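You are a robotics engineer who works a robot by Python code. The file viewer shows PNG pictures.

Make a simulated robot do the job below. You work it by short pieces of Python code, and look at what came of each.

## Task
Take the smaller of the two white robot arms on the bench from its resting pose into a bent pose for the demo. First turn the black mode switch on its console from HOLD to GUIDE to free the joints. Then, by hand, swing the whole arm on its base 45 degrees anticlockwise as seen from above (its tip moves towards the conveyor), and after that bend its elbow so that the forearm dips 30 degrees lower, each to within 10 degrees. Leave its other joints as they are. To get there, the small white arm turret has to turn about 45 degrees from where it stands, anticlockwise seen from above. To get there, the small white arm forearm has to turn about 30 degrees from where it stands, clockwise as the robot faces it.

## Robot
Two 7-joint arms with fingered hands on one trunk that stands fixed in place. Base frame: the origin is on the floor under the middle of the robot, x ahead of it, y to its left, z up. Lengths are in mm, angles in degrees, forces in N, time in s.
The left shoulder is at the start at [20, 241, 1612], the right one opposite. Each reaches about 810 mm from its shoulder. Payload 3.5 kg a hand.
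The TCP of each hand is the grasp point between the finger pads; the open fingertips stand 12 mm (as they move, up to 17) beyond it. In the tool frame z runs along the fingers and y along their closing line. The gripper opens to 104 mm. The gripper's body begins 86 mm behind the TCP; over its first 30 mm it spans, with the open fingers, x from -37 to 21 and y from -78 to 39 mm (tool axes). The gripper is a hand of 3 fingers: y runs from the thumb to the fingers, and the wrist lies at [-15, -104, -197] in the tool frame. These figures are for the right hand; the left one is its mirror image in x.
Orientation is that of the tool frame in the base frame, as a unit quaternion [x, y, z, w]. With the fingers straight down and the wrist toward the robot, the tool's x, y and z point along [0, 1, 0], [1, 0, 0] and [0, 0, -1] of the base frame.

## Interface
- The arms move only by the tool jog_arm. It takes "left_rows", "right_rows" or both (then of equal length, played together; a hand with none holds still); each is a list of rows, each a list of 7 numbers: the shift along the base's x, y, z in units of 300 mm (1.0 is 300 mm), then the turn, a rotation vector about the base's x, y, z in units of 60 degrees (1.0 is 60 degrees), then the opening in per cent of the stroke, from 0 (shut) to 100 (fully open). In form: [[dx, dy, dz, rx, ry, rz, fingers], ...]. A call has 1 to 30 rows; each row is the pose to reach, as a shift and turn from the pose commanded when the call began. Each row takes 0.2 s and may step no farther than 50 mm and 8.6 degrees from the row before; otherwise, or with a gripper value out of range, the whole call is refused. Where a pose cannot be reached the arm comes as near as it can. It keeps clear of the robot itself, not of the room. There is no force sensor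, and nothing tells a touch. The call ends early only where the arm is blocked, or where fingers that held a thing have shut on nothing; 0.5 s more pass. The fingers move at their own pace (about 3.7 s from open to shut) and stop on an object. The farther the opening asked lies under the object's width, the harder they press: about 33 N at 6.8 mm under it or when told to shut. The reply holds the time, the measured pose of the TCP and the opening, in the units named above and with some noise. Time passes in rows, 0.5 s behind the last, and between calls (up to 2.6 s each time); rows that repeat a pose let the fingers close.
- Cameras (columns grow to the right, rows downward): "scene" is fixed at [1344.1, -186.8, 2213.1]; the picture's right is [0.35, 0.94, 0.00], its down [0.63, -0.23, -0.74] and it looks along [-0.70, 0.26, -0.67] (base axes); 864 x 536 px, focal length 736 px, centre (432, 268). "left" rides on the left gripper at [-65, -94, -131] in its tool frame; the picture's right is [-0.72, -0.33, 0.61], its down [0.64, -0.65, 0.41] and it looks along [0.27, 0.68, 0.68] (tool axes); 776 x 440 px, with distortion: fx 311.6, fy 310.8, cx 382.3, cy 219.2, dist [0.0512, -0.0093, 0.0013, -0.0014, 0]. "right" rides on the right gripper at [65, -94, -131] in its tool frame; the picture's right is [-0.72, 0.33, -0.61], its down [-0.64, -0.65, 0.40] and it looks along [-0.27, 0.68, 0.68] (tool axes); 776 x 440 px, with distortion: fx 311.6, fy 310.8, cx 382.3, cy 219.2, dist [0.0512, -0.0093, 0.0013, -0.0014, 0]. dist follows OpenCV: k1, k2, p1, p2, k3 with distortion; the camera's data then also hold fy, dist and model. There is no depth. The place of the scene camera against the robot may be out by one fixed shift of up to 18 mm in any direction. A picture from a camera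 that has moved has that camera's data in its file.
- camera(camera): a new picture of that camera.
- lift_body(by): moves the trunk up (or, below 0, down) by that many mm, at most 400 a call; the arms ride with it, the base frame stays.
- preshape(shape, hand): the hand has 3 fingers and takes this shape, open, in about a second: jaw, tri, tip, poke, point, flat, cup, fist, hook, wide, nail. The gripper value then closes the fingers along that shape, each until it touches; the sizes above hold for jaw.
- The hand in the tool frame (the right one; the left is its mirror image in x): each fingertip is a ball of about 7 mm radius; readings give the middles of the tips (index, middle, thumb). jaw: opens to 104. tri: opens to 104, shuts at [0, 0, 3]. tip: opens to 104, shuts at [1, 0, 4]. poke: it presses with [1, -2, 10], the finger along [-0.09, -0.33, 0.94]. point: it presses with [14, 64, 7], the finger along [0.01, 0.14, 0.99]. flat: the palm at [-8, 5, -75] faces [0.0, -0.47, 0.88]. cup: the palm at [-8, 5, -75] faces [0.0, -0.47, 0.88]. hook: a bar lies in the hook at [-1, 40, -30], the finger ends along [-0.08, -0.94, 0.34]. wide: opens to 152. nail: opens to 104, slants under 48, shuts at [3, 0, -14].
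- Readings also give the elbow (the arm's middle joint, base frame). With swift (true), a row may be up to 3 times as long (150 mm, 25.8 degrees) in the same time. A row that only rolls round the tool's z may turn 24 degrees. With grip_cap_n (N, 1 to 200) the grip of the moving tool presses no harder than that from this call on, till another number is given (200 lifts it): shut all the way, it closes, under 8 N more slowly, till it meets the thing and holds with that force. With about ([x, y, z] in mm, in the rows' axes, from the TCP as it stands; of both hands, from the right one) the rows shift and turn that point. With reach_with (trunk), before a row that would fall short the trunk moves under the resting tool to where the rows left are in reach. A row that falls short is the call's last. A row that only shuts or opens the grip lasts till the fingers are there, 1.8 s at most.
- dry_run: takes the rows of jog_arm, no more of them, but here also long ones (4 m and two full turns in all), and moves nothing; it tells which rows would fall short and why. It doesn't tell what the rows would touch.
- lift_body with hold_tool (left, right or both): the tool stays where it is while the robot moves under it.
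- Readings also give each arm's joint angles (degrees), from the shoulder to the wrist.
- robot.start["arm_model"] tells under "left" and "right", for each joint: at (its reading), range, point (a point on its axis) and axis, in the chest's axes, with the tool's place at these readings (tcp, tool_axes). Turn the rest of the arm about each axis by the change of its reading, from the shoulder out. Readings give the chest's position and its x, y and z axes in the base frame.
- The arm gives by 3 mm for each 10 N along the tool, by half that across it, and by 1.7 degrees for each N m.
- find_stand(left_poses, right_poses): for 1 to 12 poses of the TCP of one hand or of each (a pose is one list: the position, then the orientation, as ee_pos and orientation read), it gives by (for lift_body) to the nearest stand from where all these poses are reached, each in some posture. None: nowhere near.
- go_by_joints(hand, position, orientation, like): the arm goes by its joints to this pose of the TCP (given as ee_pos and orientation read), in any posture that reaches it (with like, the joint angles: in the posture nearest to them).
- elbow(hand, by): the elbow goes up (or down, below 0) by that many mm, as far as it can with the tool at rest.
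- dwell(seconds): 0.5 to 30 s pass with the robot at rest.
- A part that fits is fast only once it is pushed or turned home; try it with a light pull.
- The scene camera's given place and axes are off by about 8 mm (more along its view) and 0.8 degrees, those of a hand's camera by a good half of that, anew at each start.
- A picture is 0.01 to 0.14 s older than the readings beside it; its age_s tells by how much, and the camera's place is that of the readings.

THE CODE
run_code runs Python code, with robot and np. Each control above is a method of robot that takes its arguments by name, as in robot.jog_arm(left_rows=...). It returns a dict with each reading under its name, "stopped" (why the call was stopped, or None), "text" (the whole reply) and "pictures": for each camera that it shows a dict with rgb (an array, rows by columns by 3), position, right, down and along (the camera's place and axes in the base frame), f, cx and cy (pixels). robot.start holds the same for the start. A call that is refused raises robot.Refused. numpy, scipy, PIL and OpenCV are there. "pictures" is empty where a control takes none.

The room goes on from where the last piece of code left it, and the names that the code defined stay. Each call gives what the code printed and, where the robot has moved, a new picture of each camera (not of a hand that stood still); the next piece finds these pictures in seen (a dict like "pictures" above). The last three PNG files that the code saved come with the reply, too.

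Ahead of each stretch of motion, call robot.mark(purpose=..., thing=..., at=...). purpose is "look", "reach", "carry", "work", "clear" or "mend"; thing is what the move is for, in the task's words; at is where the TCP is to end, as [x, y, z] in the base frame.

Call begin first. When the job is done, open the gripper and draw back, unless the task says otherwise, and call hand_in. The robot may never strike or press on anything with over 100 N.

Request:
begin()

```text
The code runs in /workdir/runs/start0.
time: 0.0
left_ee_pos: [368.6, 252.6, 1681.4]
left_orientation: [0.706, 0.708, 0.0, 0.0]
left_opening: 103.6
left_shape: jaw
left_fingertips: [[-6.5, 57.7, 2.8], [11.4, 59.3, 4.1], [-0.7, -58.8, 2.4]]
left_joint angles: [-11.1, 127.9, 50.3, 114.9, 110.5, -76.3, 51.6]
left_elbow: [76.4, 465.8, 1809.8]
right_ee_pos: [335.8, -82.0, 1676.4]
right_orientation: [0.708, 0.706, 0.0, -0.001]
right_opening: 103.6
right_shape: jaw
right_fingertips: [[5.5, 57.4, 2.3], [-11.6, 59.0, 3.5], [-0.2, -58.0, 2.1]]
right_joint angles: [135.7, 30.3, -84.1, 113.5, -78.9, 96.4, -95.7]
right_elbow: [212.8, -368.5, 1808.6]
trunk travel left (down, up): [-707.0, 48.0]
chest position: [0.4, -0.1, 1613.1]
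chest axes: [[1.0, 0.0, -0.0006], [0.0, 1.0, 0.0], [0.0006, 0.0, 1.0]]
at 0 s; pictures: scene, right, left
```

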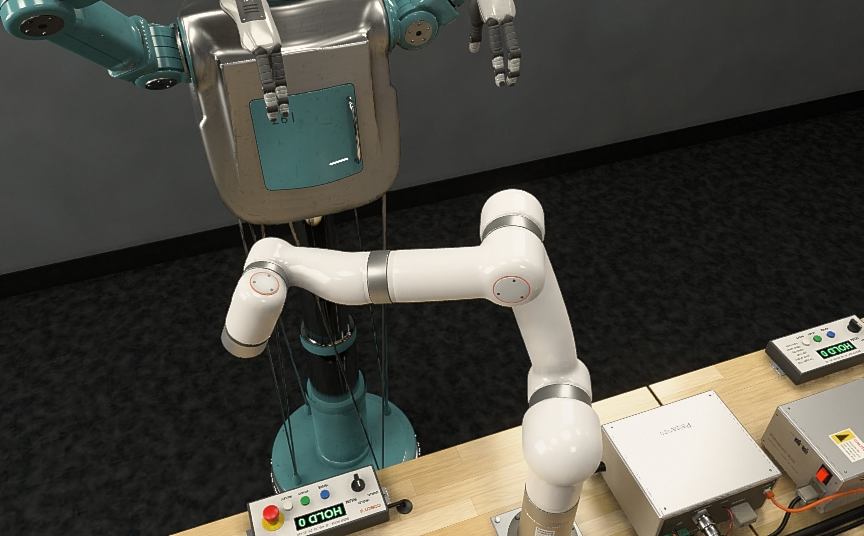

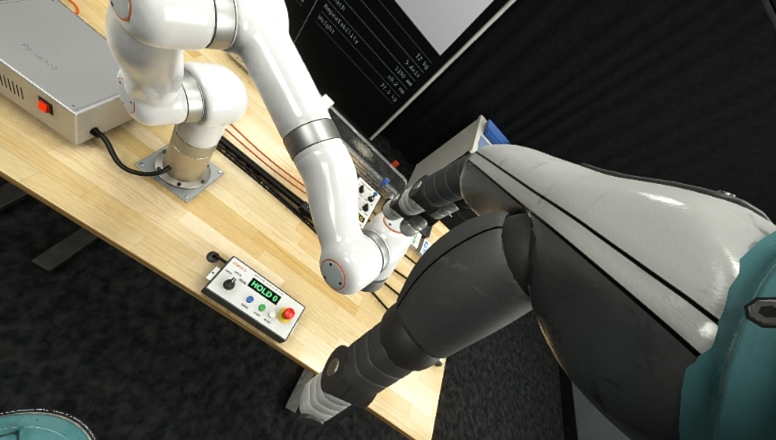

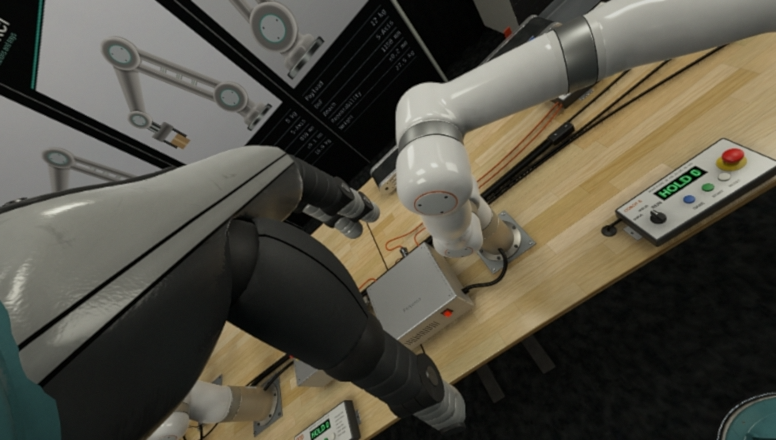

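```python
from PIL import Image
import os, json
print(os.getcwd(), os.listdir('.'))
st=robot.start
for k,v in st.items():
    if k!='pictures': print(k, v)
P0=st['pictures']
for n,p in P0.items():
    print(n,{k:(v if k!='rgb' else v.shape) for k,v in p.items()})
    im=Image.fromarray(p['rgb']); im.resize((im.width*2,im.height*2),Image.LANCZOS).save(f's0_{n}.png')
```

```text
/workdir/runs/start0 ['now.json', '.link', '.new', '.mark', '.shown', 'printed.txt', 'pics']
stopped None
text time: 0.0
left_ee_pos: [368.6, 252.6, 1681.4]
left_orientation: [0.706, 0.708, 0.0, 0.0]
left_opening: 103.6
left_shape: jaw
left_fingertips: [[-6.5, 57.7, 2.8], [11.4, 59.3, 4.1], [-0.7, -58.8, 2.4]]
left_joint angles: [-11.1, 127.9, 50.3, 114.9, 110.5, -76.3, 51.6]
left_elbow: [76.4, 465.8, 1809.8]
right_ee_pos: [335.8, -82.0, 1676.4]
right_orientation: [0.708, 0.706, 0.0, -0.001]
right_opening: 103.6
right_shape: jaw
right_fingertips: [[5.5, 57.4, 2.3], [-11.6, 59.0, 3.5], [-0.2, -58.0, 2.1]]
right_joint angles: [135.7, 30.3, -84.1, 113.5, -78.9, 96.4, -95.7]
right_elbow: [212.8, -368.5, 1808.6]
trunk travel left (down, up): [-707.0, 48.0]
chest position: [0.4, -0.1, 1613.1]
chest axes: [[1.0, 0.0, -0.0006], [0.0, 1.0, 0.0], [0.0006, 0.0, 1.0]]
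time 0.0
left_ee_pos [368.6, 252.6, 1681.4]
left_orientation [0.706, 0.708, 0.0, 0.0]
left_opening 103.6
left_shape jaw
left_fingertips [[-6.5, 57.7, 2.8], [11.4, 59.3, 4.1], [-0.7, -58.8, 2.4]]
left_joint angles [-11.1, 127.9, 50.3, 114.9, 110.5, -76.3, 51.6]
left_elbow [76.4, 465.8, 1809.8]
right_ee_pos [335.8, -82.0, 1676.4]
right_orientation [0.708, 0.706, 0.0, -0.001]
right_opening 103.6
right_shape jaw
right_fingertips [[5.5, 57.4, 2.3], [-11.6, 59.0, 3.5], [-0.2, -58.0, 2.1]]
right_joint angles [135.7, 30.3, -84.1, 113.5, -78.9, 96.4, -95.7]
right_elbow [212.8, -368.5, 1808.6]
trunk travel left (down, up) [-707.0, 48.0]
chest position [0.4, -0.1, 1613.1]
chest axes [[1.0, 0.0, -0.0006], [0.0, 1.0, 0.0], [0.0006, 0.0, 1.0]]
arm_model {'left': {'at': [-11.13, 127.89, 50.3, 114.88, 110.55, -76.29, 51.62], 'range': [[-66.0, 170.0], [-23.0, 147.0], [-147.0, 147.0], [2.0, 144.0], [-164.0, 164.0], [-115.0, 115.0], [-172.0, 172.0]], 'point': [[20.0, 173.5, 0.0], [20.0, 240.5, 0.0], [30.7, 311.9, 54.5], [77.1, 465.0, 195.3], [144.9, 412.1, 232.3], [263.2, 268.1, 265.5], [296.4, 268.1, 221.6]], 'axis': [[0.0, -1.0, 0.0], [0.9812, 0.0, -0.193], [-0.1185, -0.7892, -0.6025], [0.6576, 0.3923, -0.6432], [-0.6251, 0.7606, -0.1752], [-0.6246, -0.622, -0.4722], [-0.6029, -0.0002, 0.7978]], 'slides': [False, False, False, False, False, False, False], 'tcp': [367.9, 253.0, 68.4], 'tool_axes': [[-0.0013, 1.0, -0.0007], [1.0, 0.0013, 0.0014], [0.0014, -0.0007, -1.0]]}, 'right': {'at': [135.71, 30.31, -84.05, 113.45, -78.91, 96.39, -95.75], 'range': [[-66.0, 170.0], [-23.0, 147.0], [-147.0, 147.0], [2.0, 144.0], [-164.0, 164.0], [-115.0, 115.0], [-172.0, 172.0]], 'point': [[20.0, -173.5, 0.0], [20.0, -240.5, 0.0], [74.5, -286.2, 55.9], [209.7, -368.1, 198.8], [230.0, -283.5, 233.4], [232.6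, -96.3, 261.8], [265.7, -96.3, 217.8]], 'axis': [[0.0, -1.0, 0.0], [0.7158, 0.0, -0.6983], [0.6028, -0.5047, 0.6179], [-0.7485, -0.0894, 0.6571], [0.0136, 0.9886, 0.1501], [-0.7947, 0.1018, -0.5985], [0.6016, 0.0004, -0.7988]], 'slides': [False, False, False, False, False, False, False], 'tcp': [337.0, -81.1, 64.5], 'tool_axes': [[0.0011, 1.0, 0.0013], [1.0, -0.0011, -0.0002], [-0.0002, 0.0013, -1.0]]}}
scene {'position': array([1344.1, -186.8, 2213.1]), 'right': array([0.3464, 0.9381, 0.    ]), 'down': array([ 0.6286, -0.2321, -0.7423]), 'along': array([-0.6964,  0.2572, -0.67  ]), 'f': 736.3, 'cx': 432.0, 'cy': 268.0, 'age_s': 0.115, 'rgb': (536, 864, 3)}
right {'position': array([ 243.4,  -15.6, 1806.9]), 'right': array([ 0.3272, -0.72  ,  0.6119]), 'down': array([-0.6532, -0.6403, -0.4042]), 'along': array([ 0.6829, -0.2674, -0.6798]), 'f': 311.6, 'cx': 382.3, 'cy': 219.2, 'fy': 310.8, 'dist': array([ 0.0512, -0.0093,  0.0013, -0.0014,  0.    ]), 'model': 'radial', 'age_s': 0.055, 'rgb': (440, 776, 3)}
left {'position': array([ 274.4,  188. , 1811. ]), 'right': array([-0.3241, -0.7206, -0.613 ]), 'down': array([-0.6537,  0.639 , -0.4055]), 'along': array([ 0.6838,  0.2693, -0.6781]), 'f': 311.6, 'cx': 382.3, 'cy': 219.2, 'fy': 310.8, 'dist': array([ 0.0512, -0.0093,  0.0013, -0.0014,  0.    ]), 'model': 'radial', 'age_s': 0.041, 'rgb': (440, 776, 3)}
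at 0 s; pictures: s0_scene.png, s0_right.png, s0_left.png
```

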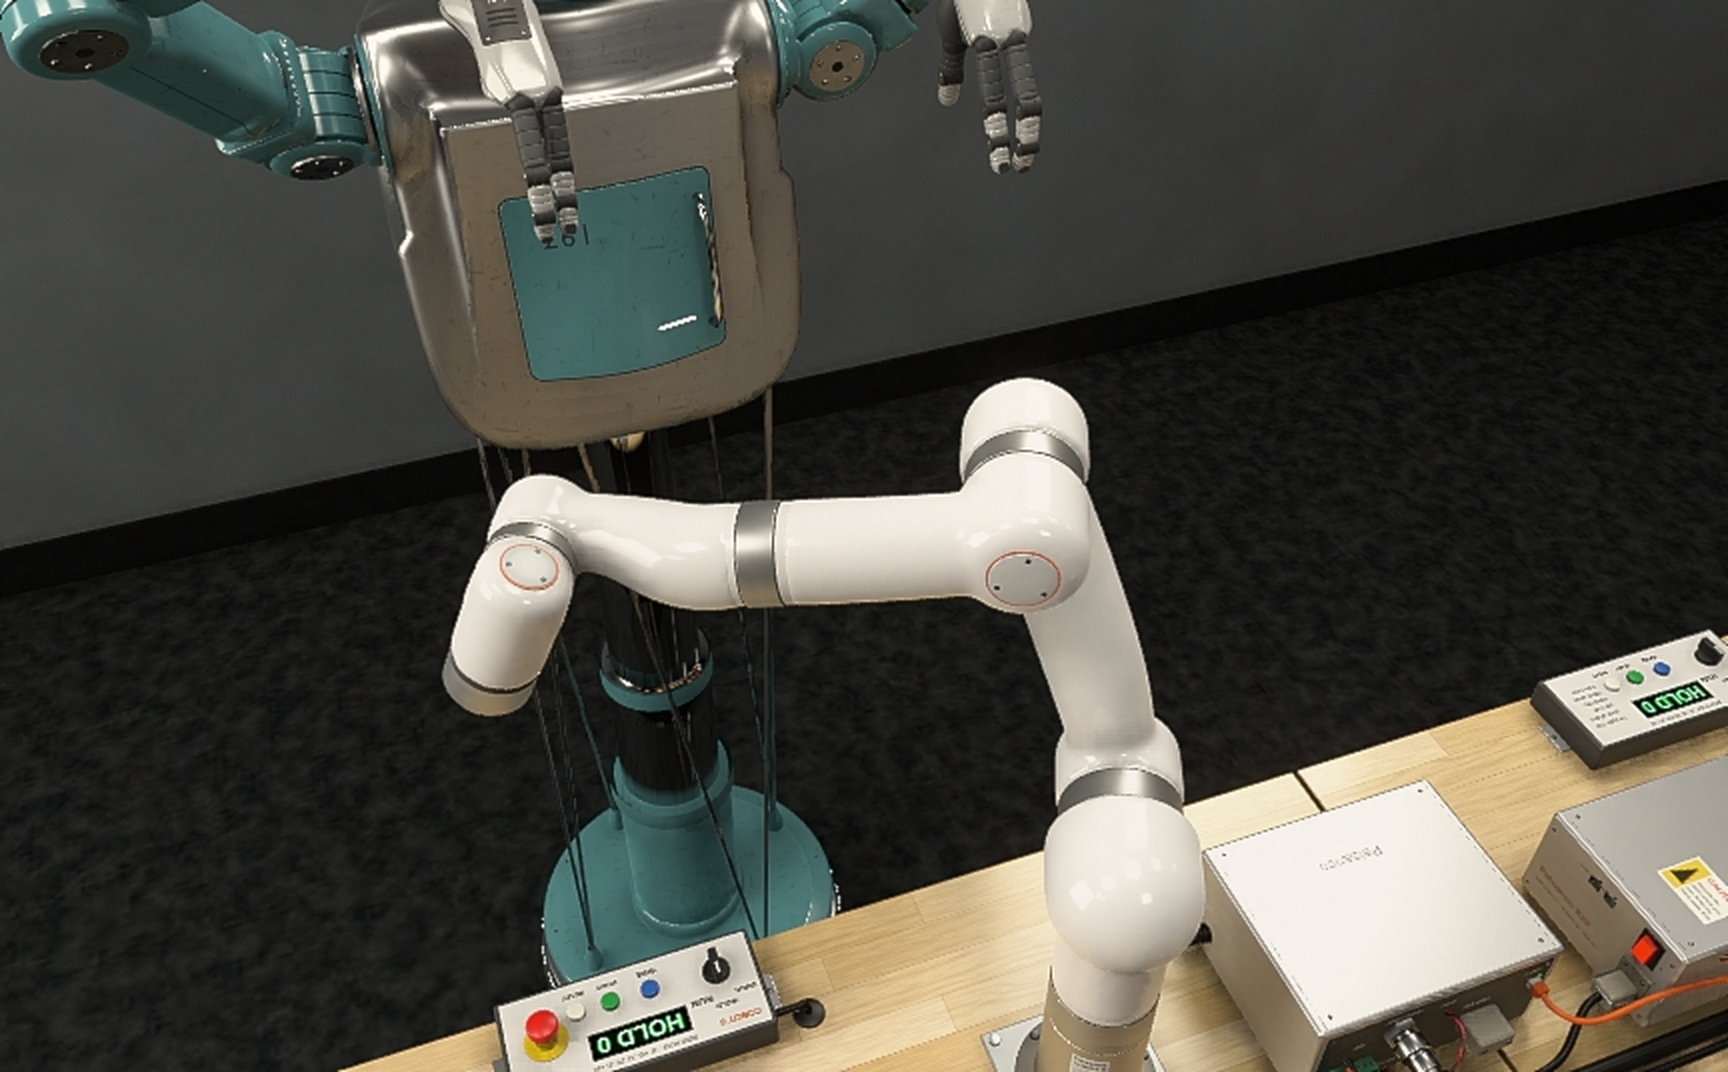

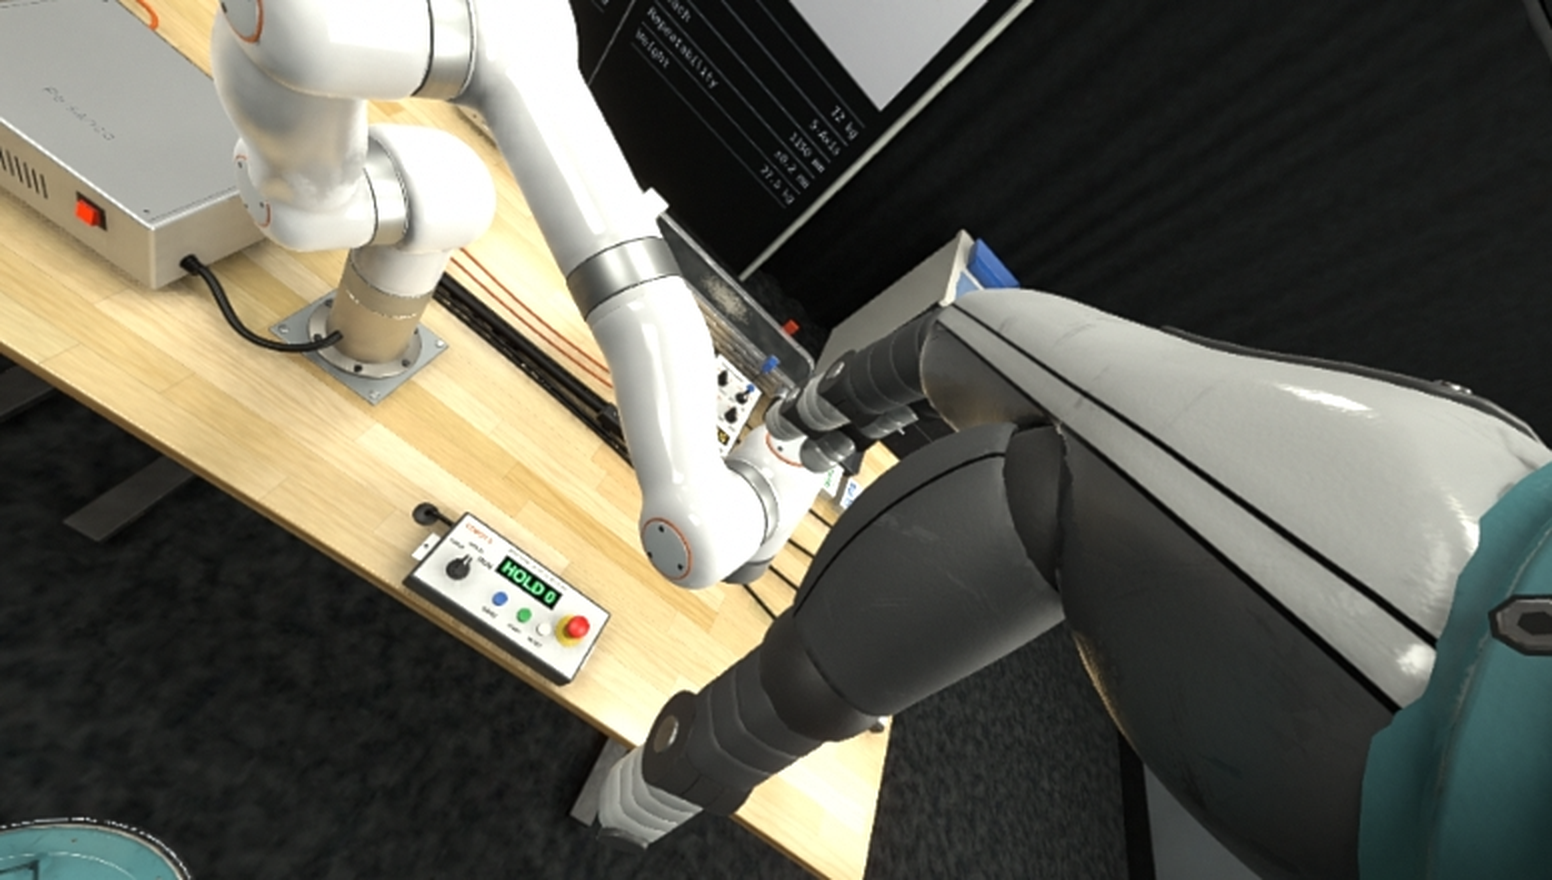

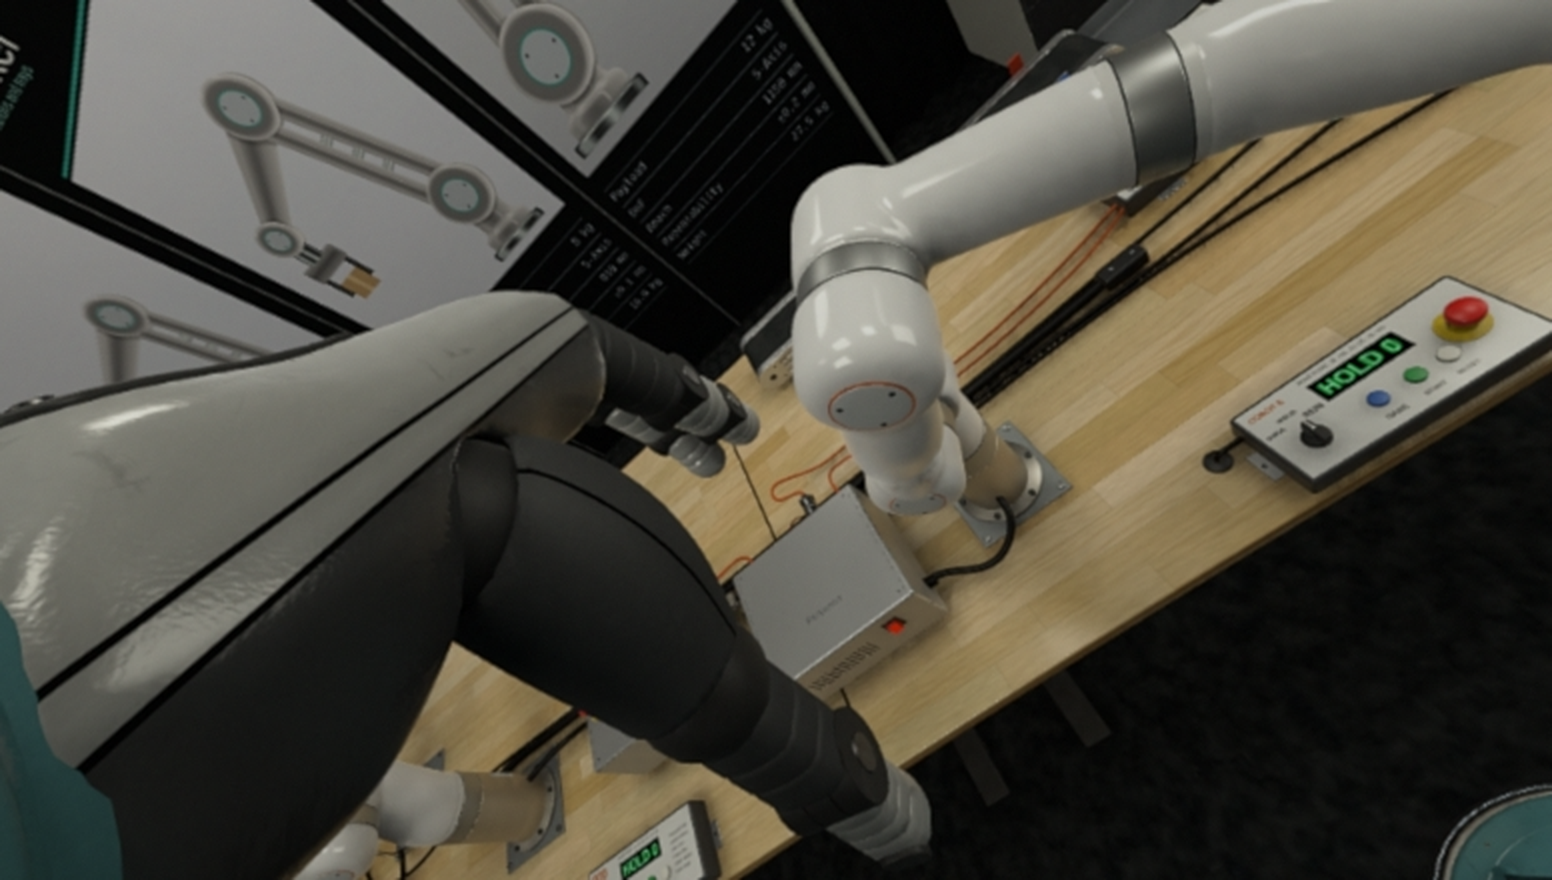

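```python
import cv2
from scipy.spatial.transform import Rotation as Rot
from scipy.optimize import least_squares
from PIL import ImageDraw
np.set_printoptions(precision=3,suppress=True)
def Kd(p):
    K=np.array([[p['f'],0,p['cx']],[0,p.get('fy',p['f']),p['cy']],[0,0,1.]])
    return K,np.array(p.get('dist',np.zeros(5)),float)
def Rc(p): return np.array([p['right'],p['down'],p['along']],float)
def ray(p,uv):
    K,d=Kd(p)
    x=cv2.undistortPointsIter(np.array([[uv]],float),K,d,None,None,(3,50,1e-9))[0,0]
    v=Rc(p).T@np.array([x[0],x[1],1]); return np.array(p['position'],float),v/np.linalg.norm(v)
def proj(p,X):
    K,d=Kd(p); X=np.atleast_2d(np.array(X,float))
    c=(X-p['position'])@Rc(p).T
    return cv2.projectPoints(c,np.zeros(3),np.zeros(3),K,d)[0].reshape(-1,2)
def tri(obs):
    A=np.zeros((3,3));b=np.zeros(3)
    for p,uv in obs:
        o,v=ray(p,uv);M=np.eye(3)-np.outer(v,v);A+=M;b+=M@o
    X=np.linalg.solve(A,b)
    return X,[np.round(proj(p,X)[0]-uv,1) for p,uv in obs]
def onz(p,uv,z):
    o,v=ray(p,uv);return o+v*(z-o[2])/v[2]
def crop(p,box,s,name,grid=10,pts=None):
    im=Image.fromarray(p['rgb']).crop(box).resize((int((box[2]-box[0])*s),int((box[3]-box[1])*s)),Image.BICUBIC)
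    d=ImageDraw.Draw(im)
    if grid:
        for x in range((box[0]//grid+1)*grid,box[2],grid):
            X=(x-box[0]+.5)*s; d.line([X,0,X,8],fill=(255,0,0)); d.text((X+2,8),str(x),fill=(255,0,0))
        for y in range((box[1]//grid+1)*grid,box[3],grid):
            Y=(y-box[1]+.5)*s; d.line([0,Y,8,Y],fill=(255,0,0)); d.text((10,Y-5),str(y),fill=(255,0,0))
    if pts is not None:
        for u,v in pts:
            X=(u-box[0]+.5)*s;Y=(v-box[1]+.5)*s; d.ellipse([X-2,Y-2,X+2,Y+2],fill=(255,0,255))
    im.save(name)
crop(P0['scene'],(240,455,420,536),8,'a.png')
crop(P0['right'],(190,240,320,350),9,'b.png')
crop(P0['left'],(595,130,776,255),8,'c.png')
```

```text
at 0 s; pictures: a.png, b.png, c.png
```

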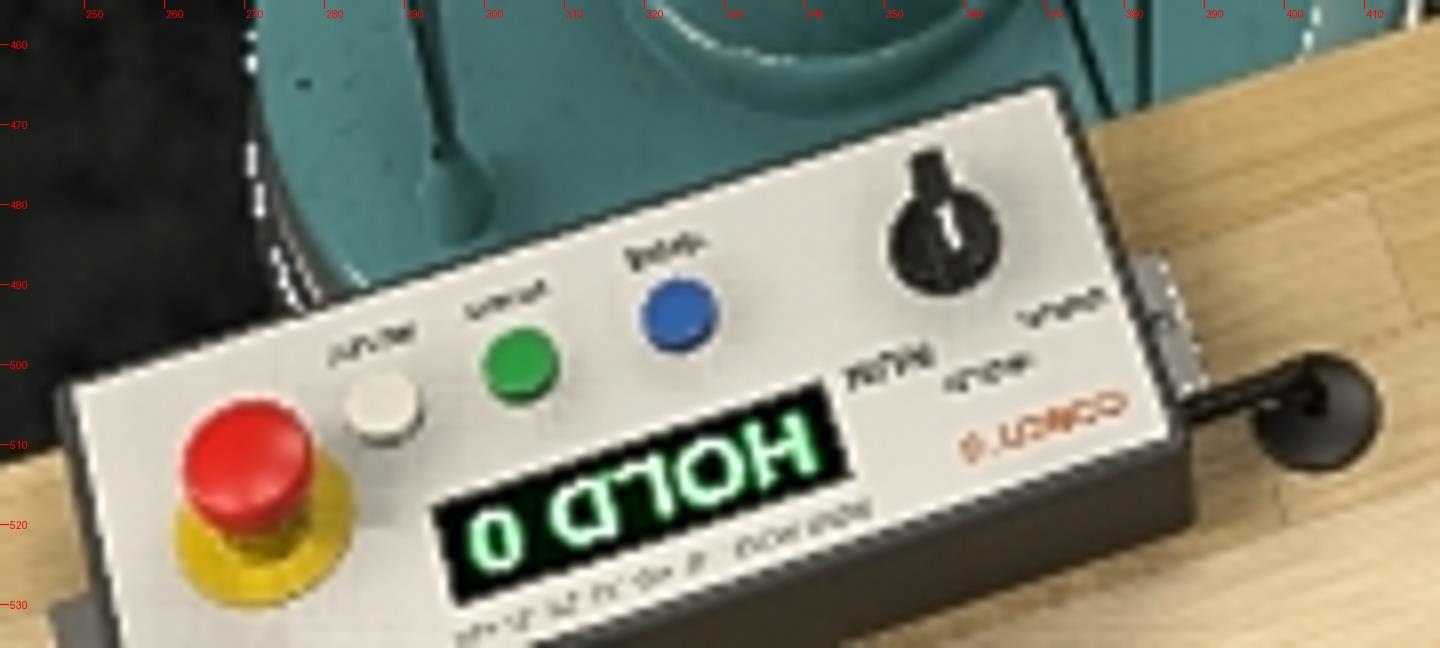

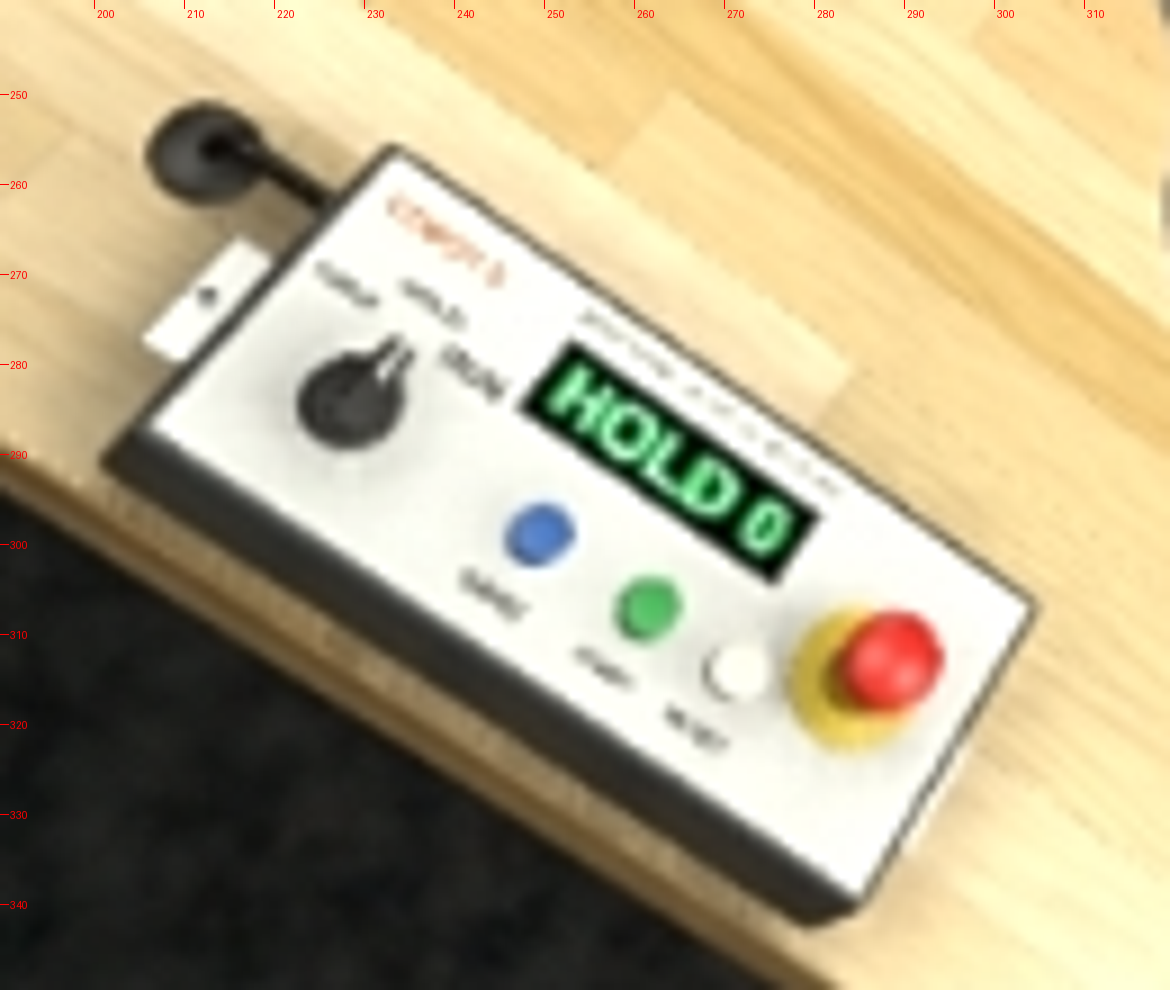

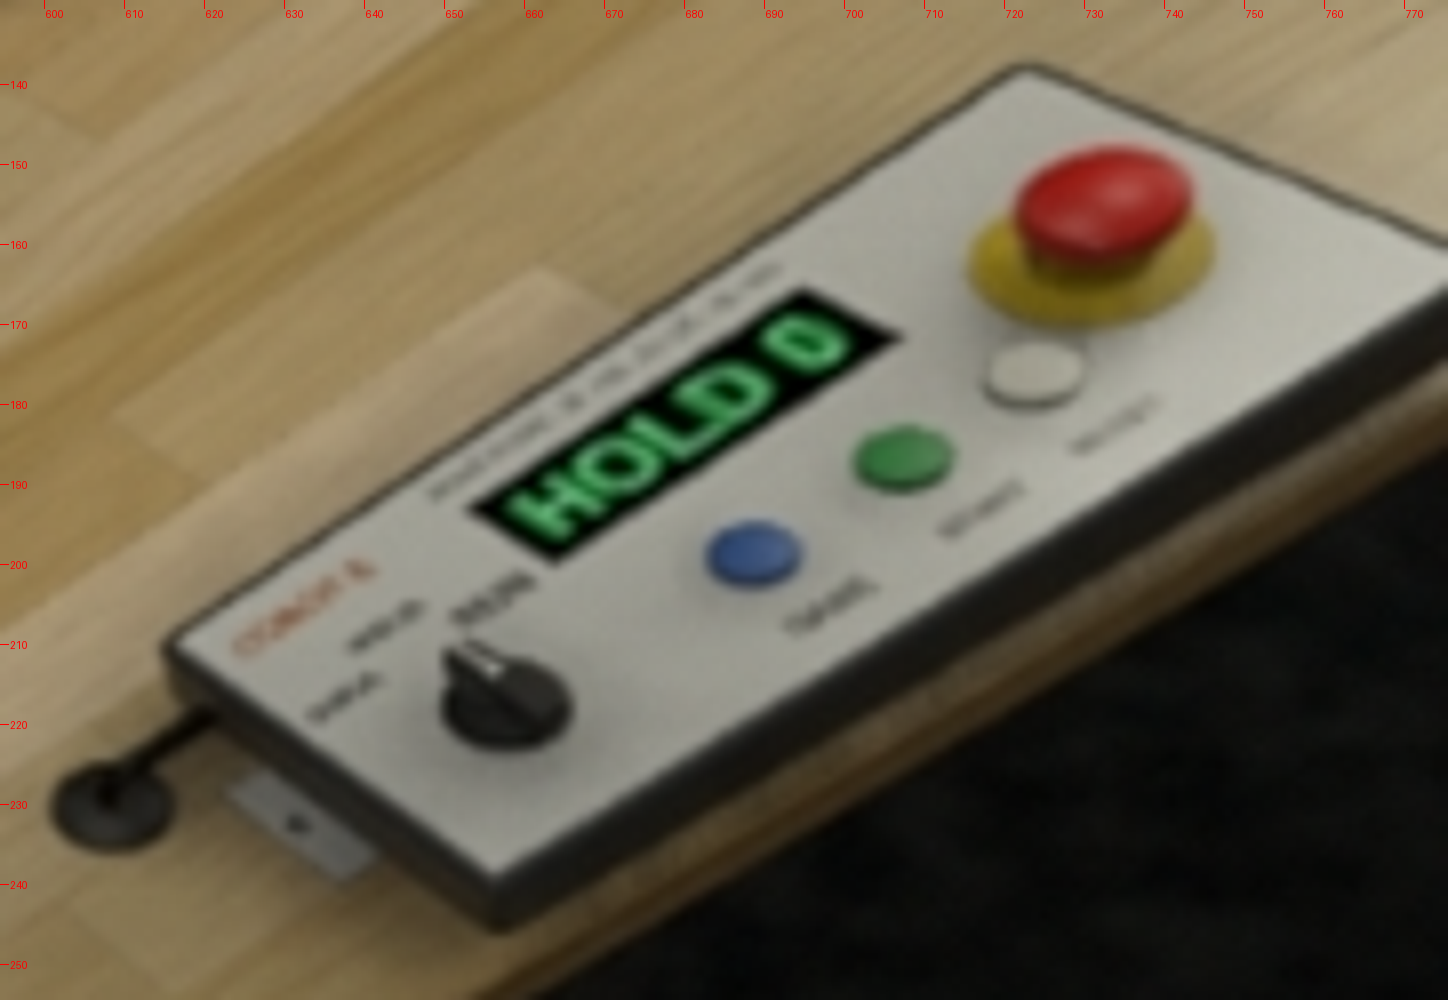

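```python
S,R0,L0=P0['scene'],P0['right'],P0['left']
def cs(x,y): return (240+x/8-.5,455+y/8-.5)
def cr(x,y): return (190+x/9-.5,240+y/9-.5)
def cl(x,y): return (595+x/8-.5,130+y/8-.5)
F={
'blue':[cs(679,312),cr(541,533),cl(754,552)],
'green':[cs(519,362),cr(649,606),cl(904,456)],
'white':[cs(383,405),cr(740,669),cl(1035,371)],
'red':[cs(247,462),cr(895,659),cl(1105,197)],
'dTL':[cs(853,477),cr(571,340),cl(466,509)],
'dBL':[cs(825,378),cr(516,408),cl(555,567)],
'dTR':[cs(455,608),cr(822,515),cl(803,286)],
'dBR':[cs(431,506),cr(776,586),cl(906,337)],
'pTL':[cs(1172,435),cr(395,153),cl(175,645)],
'pBL':[cs(1050,86),cr(146,428),cl(495,876)],
'pTR':[None,cr(1031,606),cl(1026,69)],
'pBR':[cs(74,390),cr(858,899),None],
'knobdisc':[cs(944,240),cr(351,400),cl(507,704)],
'grom':[cs(1317,412),cr(205,154),cl(113,807)],
}
X={}
for k,v in F.items():
    obs=[(p,np.array(u)) for p,u in zip((S,R0,L0),v) if u is not None]
    X[k],e=tri(obs); print(k,X[k],e, tri(obs[-2:])[0])
crop(S,(200,170,620,536),3.5,'a.png',20)
crop(R0,(90,0,440,310),4,'b.png',20)
crop(L0,(380,0,776,300),4,'c.png',20)
```

```text
blue [ 562.051 -122.265  952.691] [array([-2.6, -0.8]), array([ 2.1, -1.2]), array([-2.1,  3.4])] [ 548.78  -116.149  987.483]
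green [ 561.949 -160.529  952.948] [array([-2.3, -0.9]), array([ 2.2, -1.1]), array([-2.2,  3.5])] [ 547.896 -151.974  990.082]
white [ 561.886 -193.178  953.106] [array([-2.4, -0.9]), array([ 2.2, -1.3]), array([-2.1,  3.7])] [ 548.221 -183.636  989.175]
red [ 580.05  -225.531  977.319] [array([-2.5, -1. ]), array([ 2.1, -1.2]), array([-2.4,  3.9])] [ 565.107 -214.278 1013.688]
dTL [615.265 -94.882 947.851] [array([-2.9, -0.7]), array([ 2. , -1.3]), array([-1.8,  3.3])] [600.327 -90.353 981.572]
dBL [588.623 -94.415 948.639] [array([-2.9, -0.7]), array([ 1.9, -1.2]), array([-2.1,  3.1])] [575.066 -90.118 981.426]
dTR [ 615.185 -188.558  947.658] [array([-2.5, -0.8]), array([ 1.9, -1.1]), array([-1.9,  3.4])] [ 599.903 -179.696  982.518]
dBR [ 588.728 -188.508  948.83 ] [array([-2.6, -0.8]), array([ 1.8, -1.1]), array([-2.1,  3.4])] [ 574.851 -180.098  982.671]
pTL [630.777 -20.883 946.713] [array([-2.5, -0.5]), array([ 2. , -0.9]), array([-1.6,  2.7])] [615.938 -19.053 979.026]
pBL [529.728 -21.067 947.012] [array([-2.7, -0.6]), array([ 2.4, -1.3]), array([-2. ,  3.2])] [517.935 -19.269 981.255]
pTR [ 613.726 -249.324  984.088] [array([ 1.3, -1.5]), array([2.1, 1.8])] [ 613.726 -249.324  984.088]
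pBR [ 526.371 -259.446  939.034] [array([-1. , -0.1]), array([-0.5, -0.5])] [ 526.371 -259.446  939.034]
knobdisc [564.106 -57.552 950.459] [array([-2.6, -0.7]), array([ 2.3, -1.1]), array([-2. ,  3.2])] [550.55  -53.973 985.816]
grom [615.379  18.738 908.254] [array([-2.7, -0.5]), array([ 2.3, -1. ]), array([-1.7,  2.9])] [599.15   19.222 946.647]
at 0 s; pictures: a.png, b.png, c.png
```

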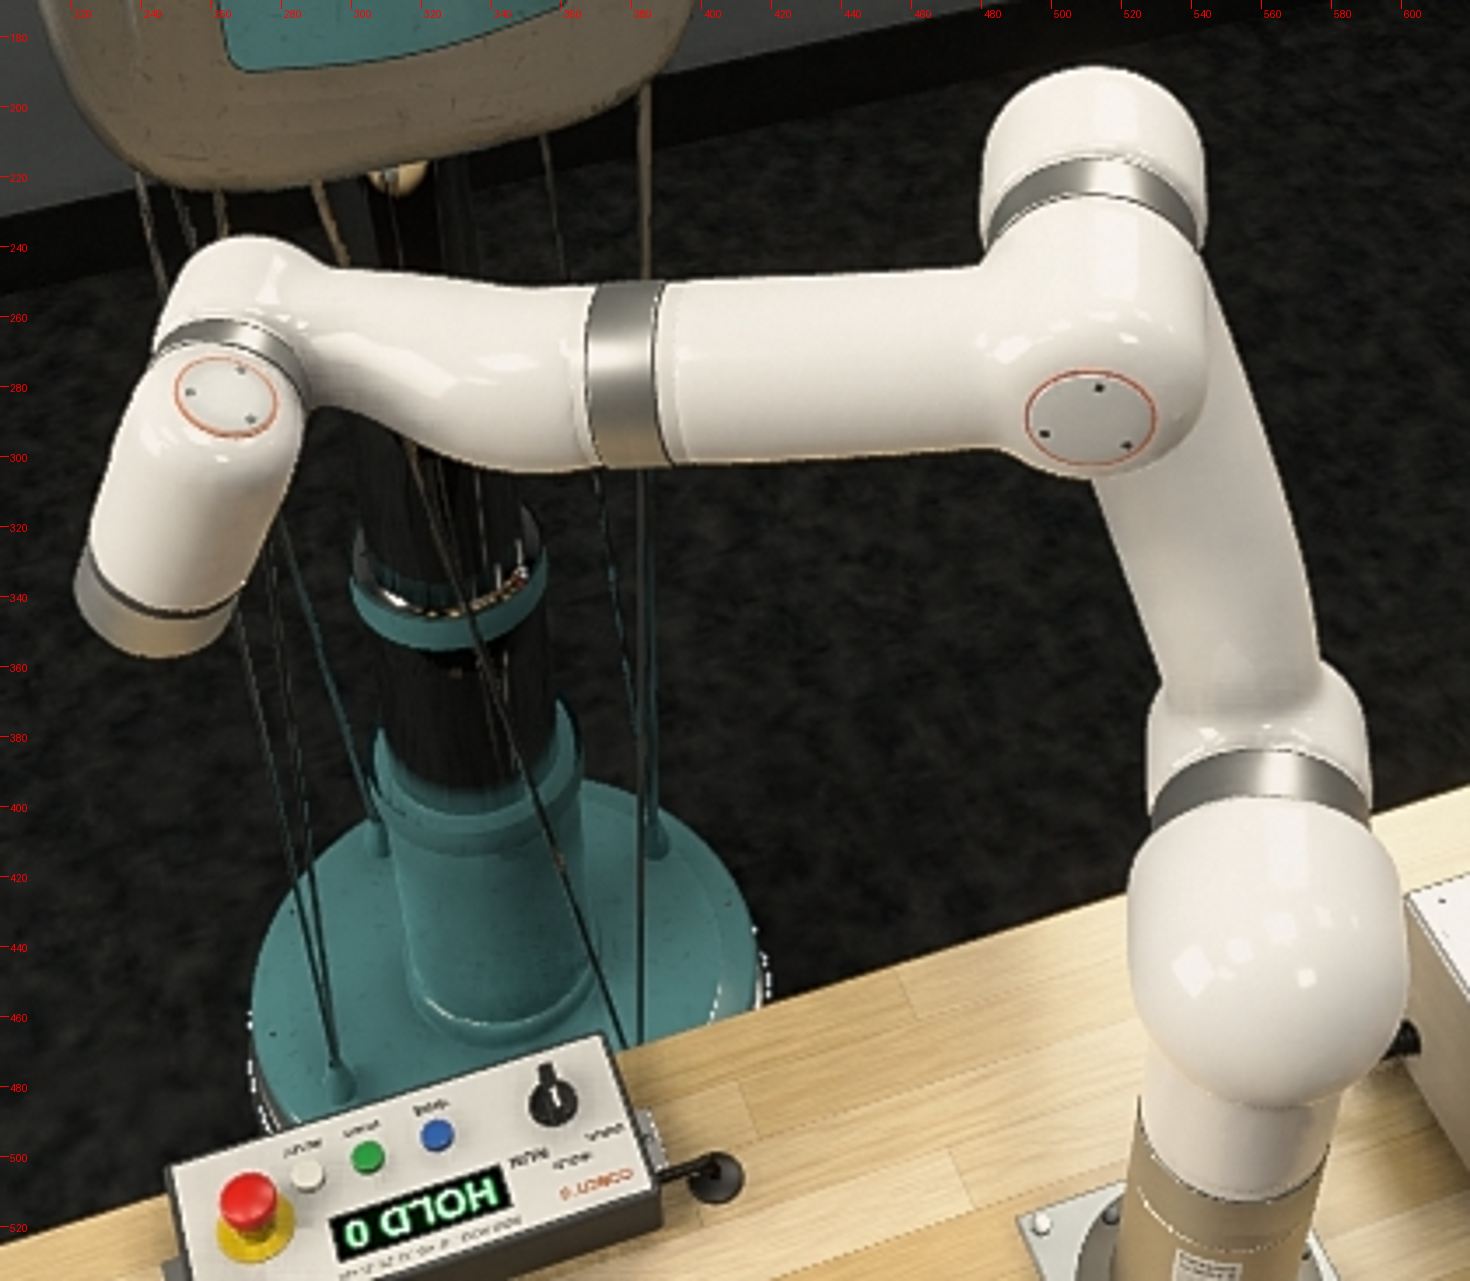

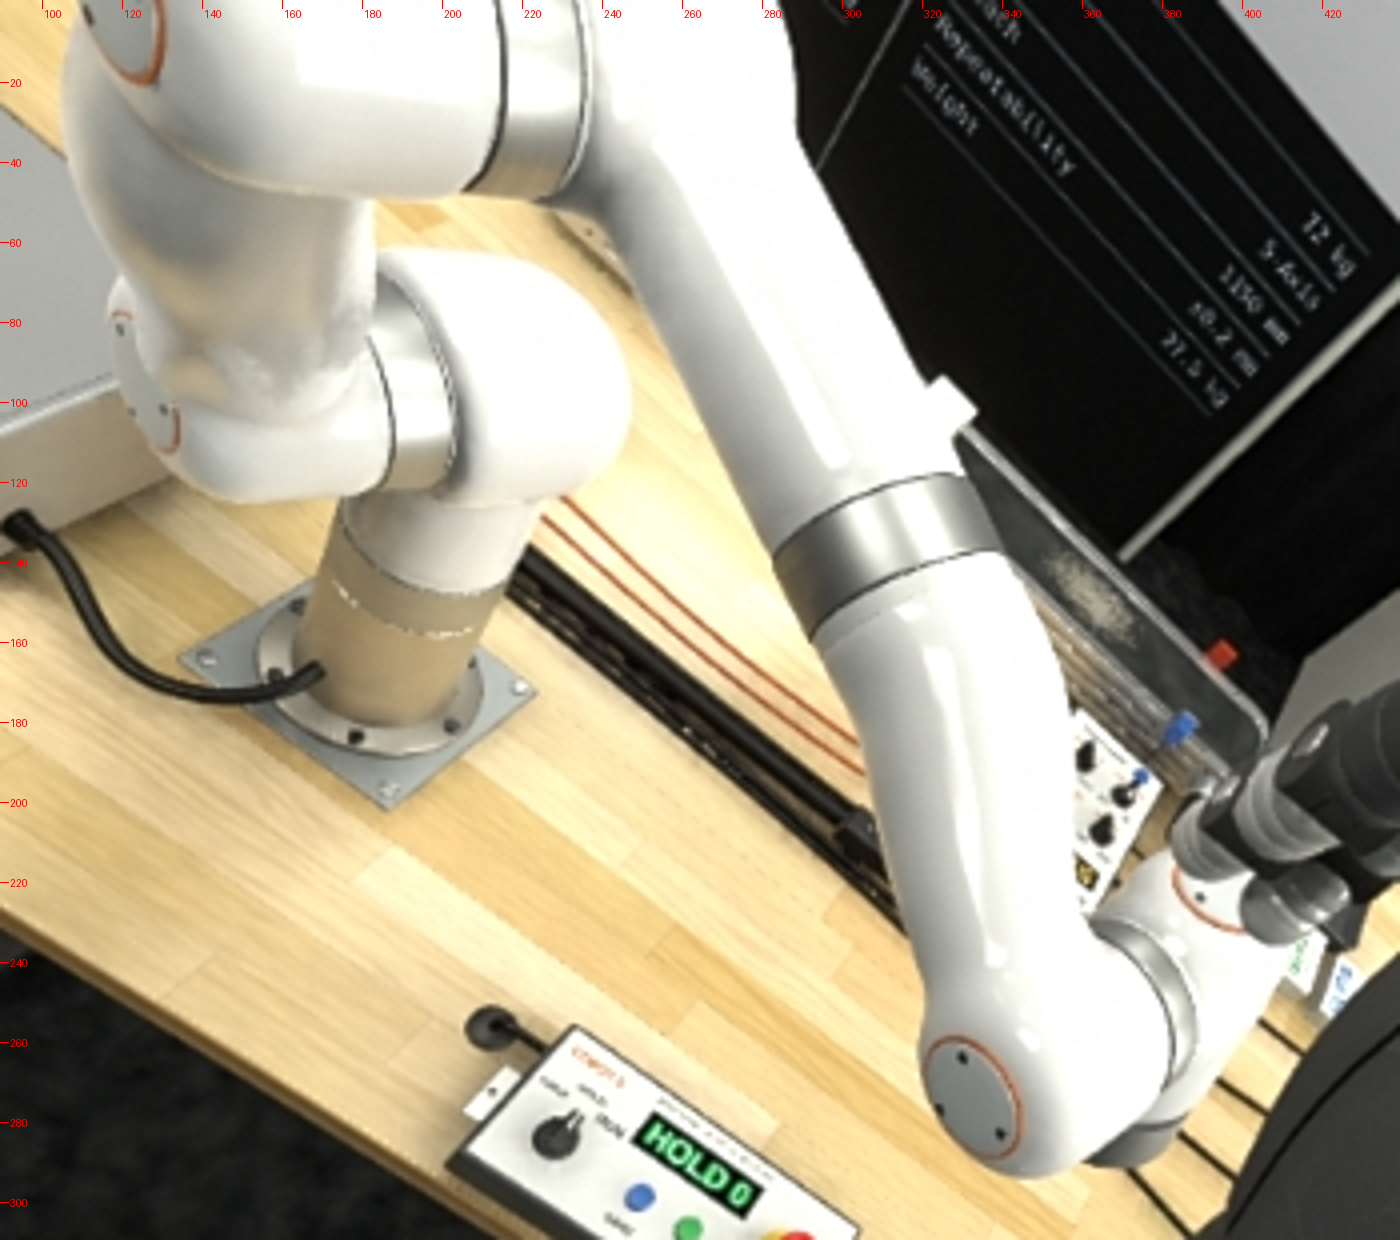

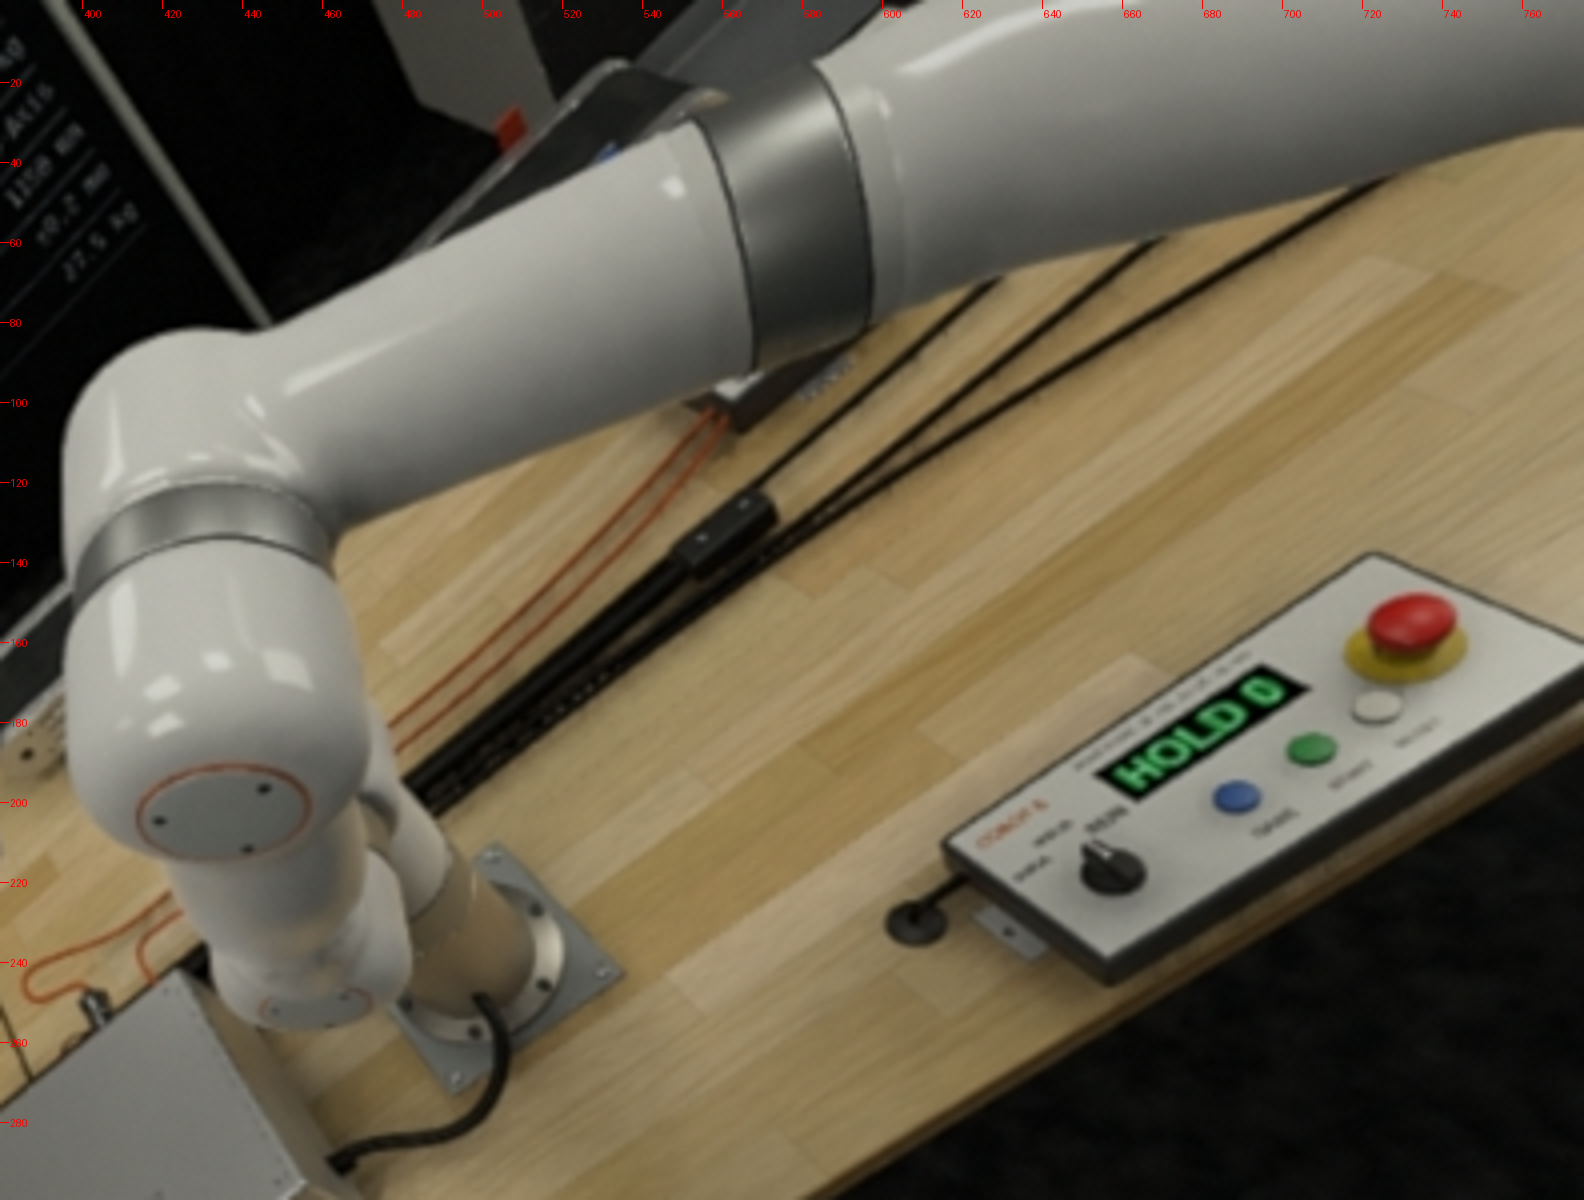

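```python
def tips(r,h):
    Rm=Rot.from_quat(r[h+'_orientation']).as_matrix()
    return np.array(r[h+'_ee_pos'])+np.array(r[h+'_fingertips'])@Rm.T
tr,tl=tips(st,'right'),tips(st,'left')
print(proj(S,tr),proj(S,tl),proj(R0,tr),proj(L0,tl))
crop(S,(240,10,540,140),5,'a.png',10,np.r_[proj(S,tr),proj(S,tl)])
crop(R0,(280,170,480,440),5,'b.png',10,proj(R0,tr))
crop(L0,(290,170,490,440),5,'c.png',10,proj(L0,tl))
```

```text
[[273.732 111.781]
 [262.123 115.203]
 [255.435  76.051]] [[490.669  81.593]
 [501.903  80.863]
 [464.834  48.22 ]] [[399.709 211.685]
 [416.656 226.971]
 [328.994 396.782]] [[367.322 206.742]
 [349.584 222.896]
 [439.077 391.011]]
at 0 s; pictures: a.png, b.png, c.png
```

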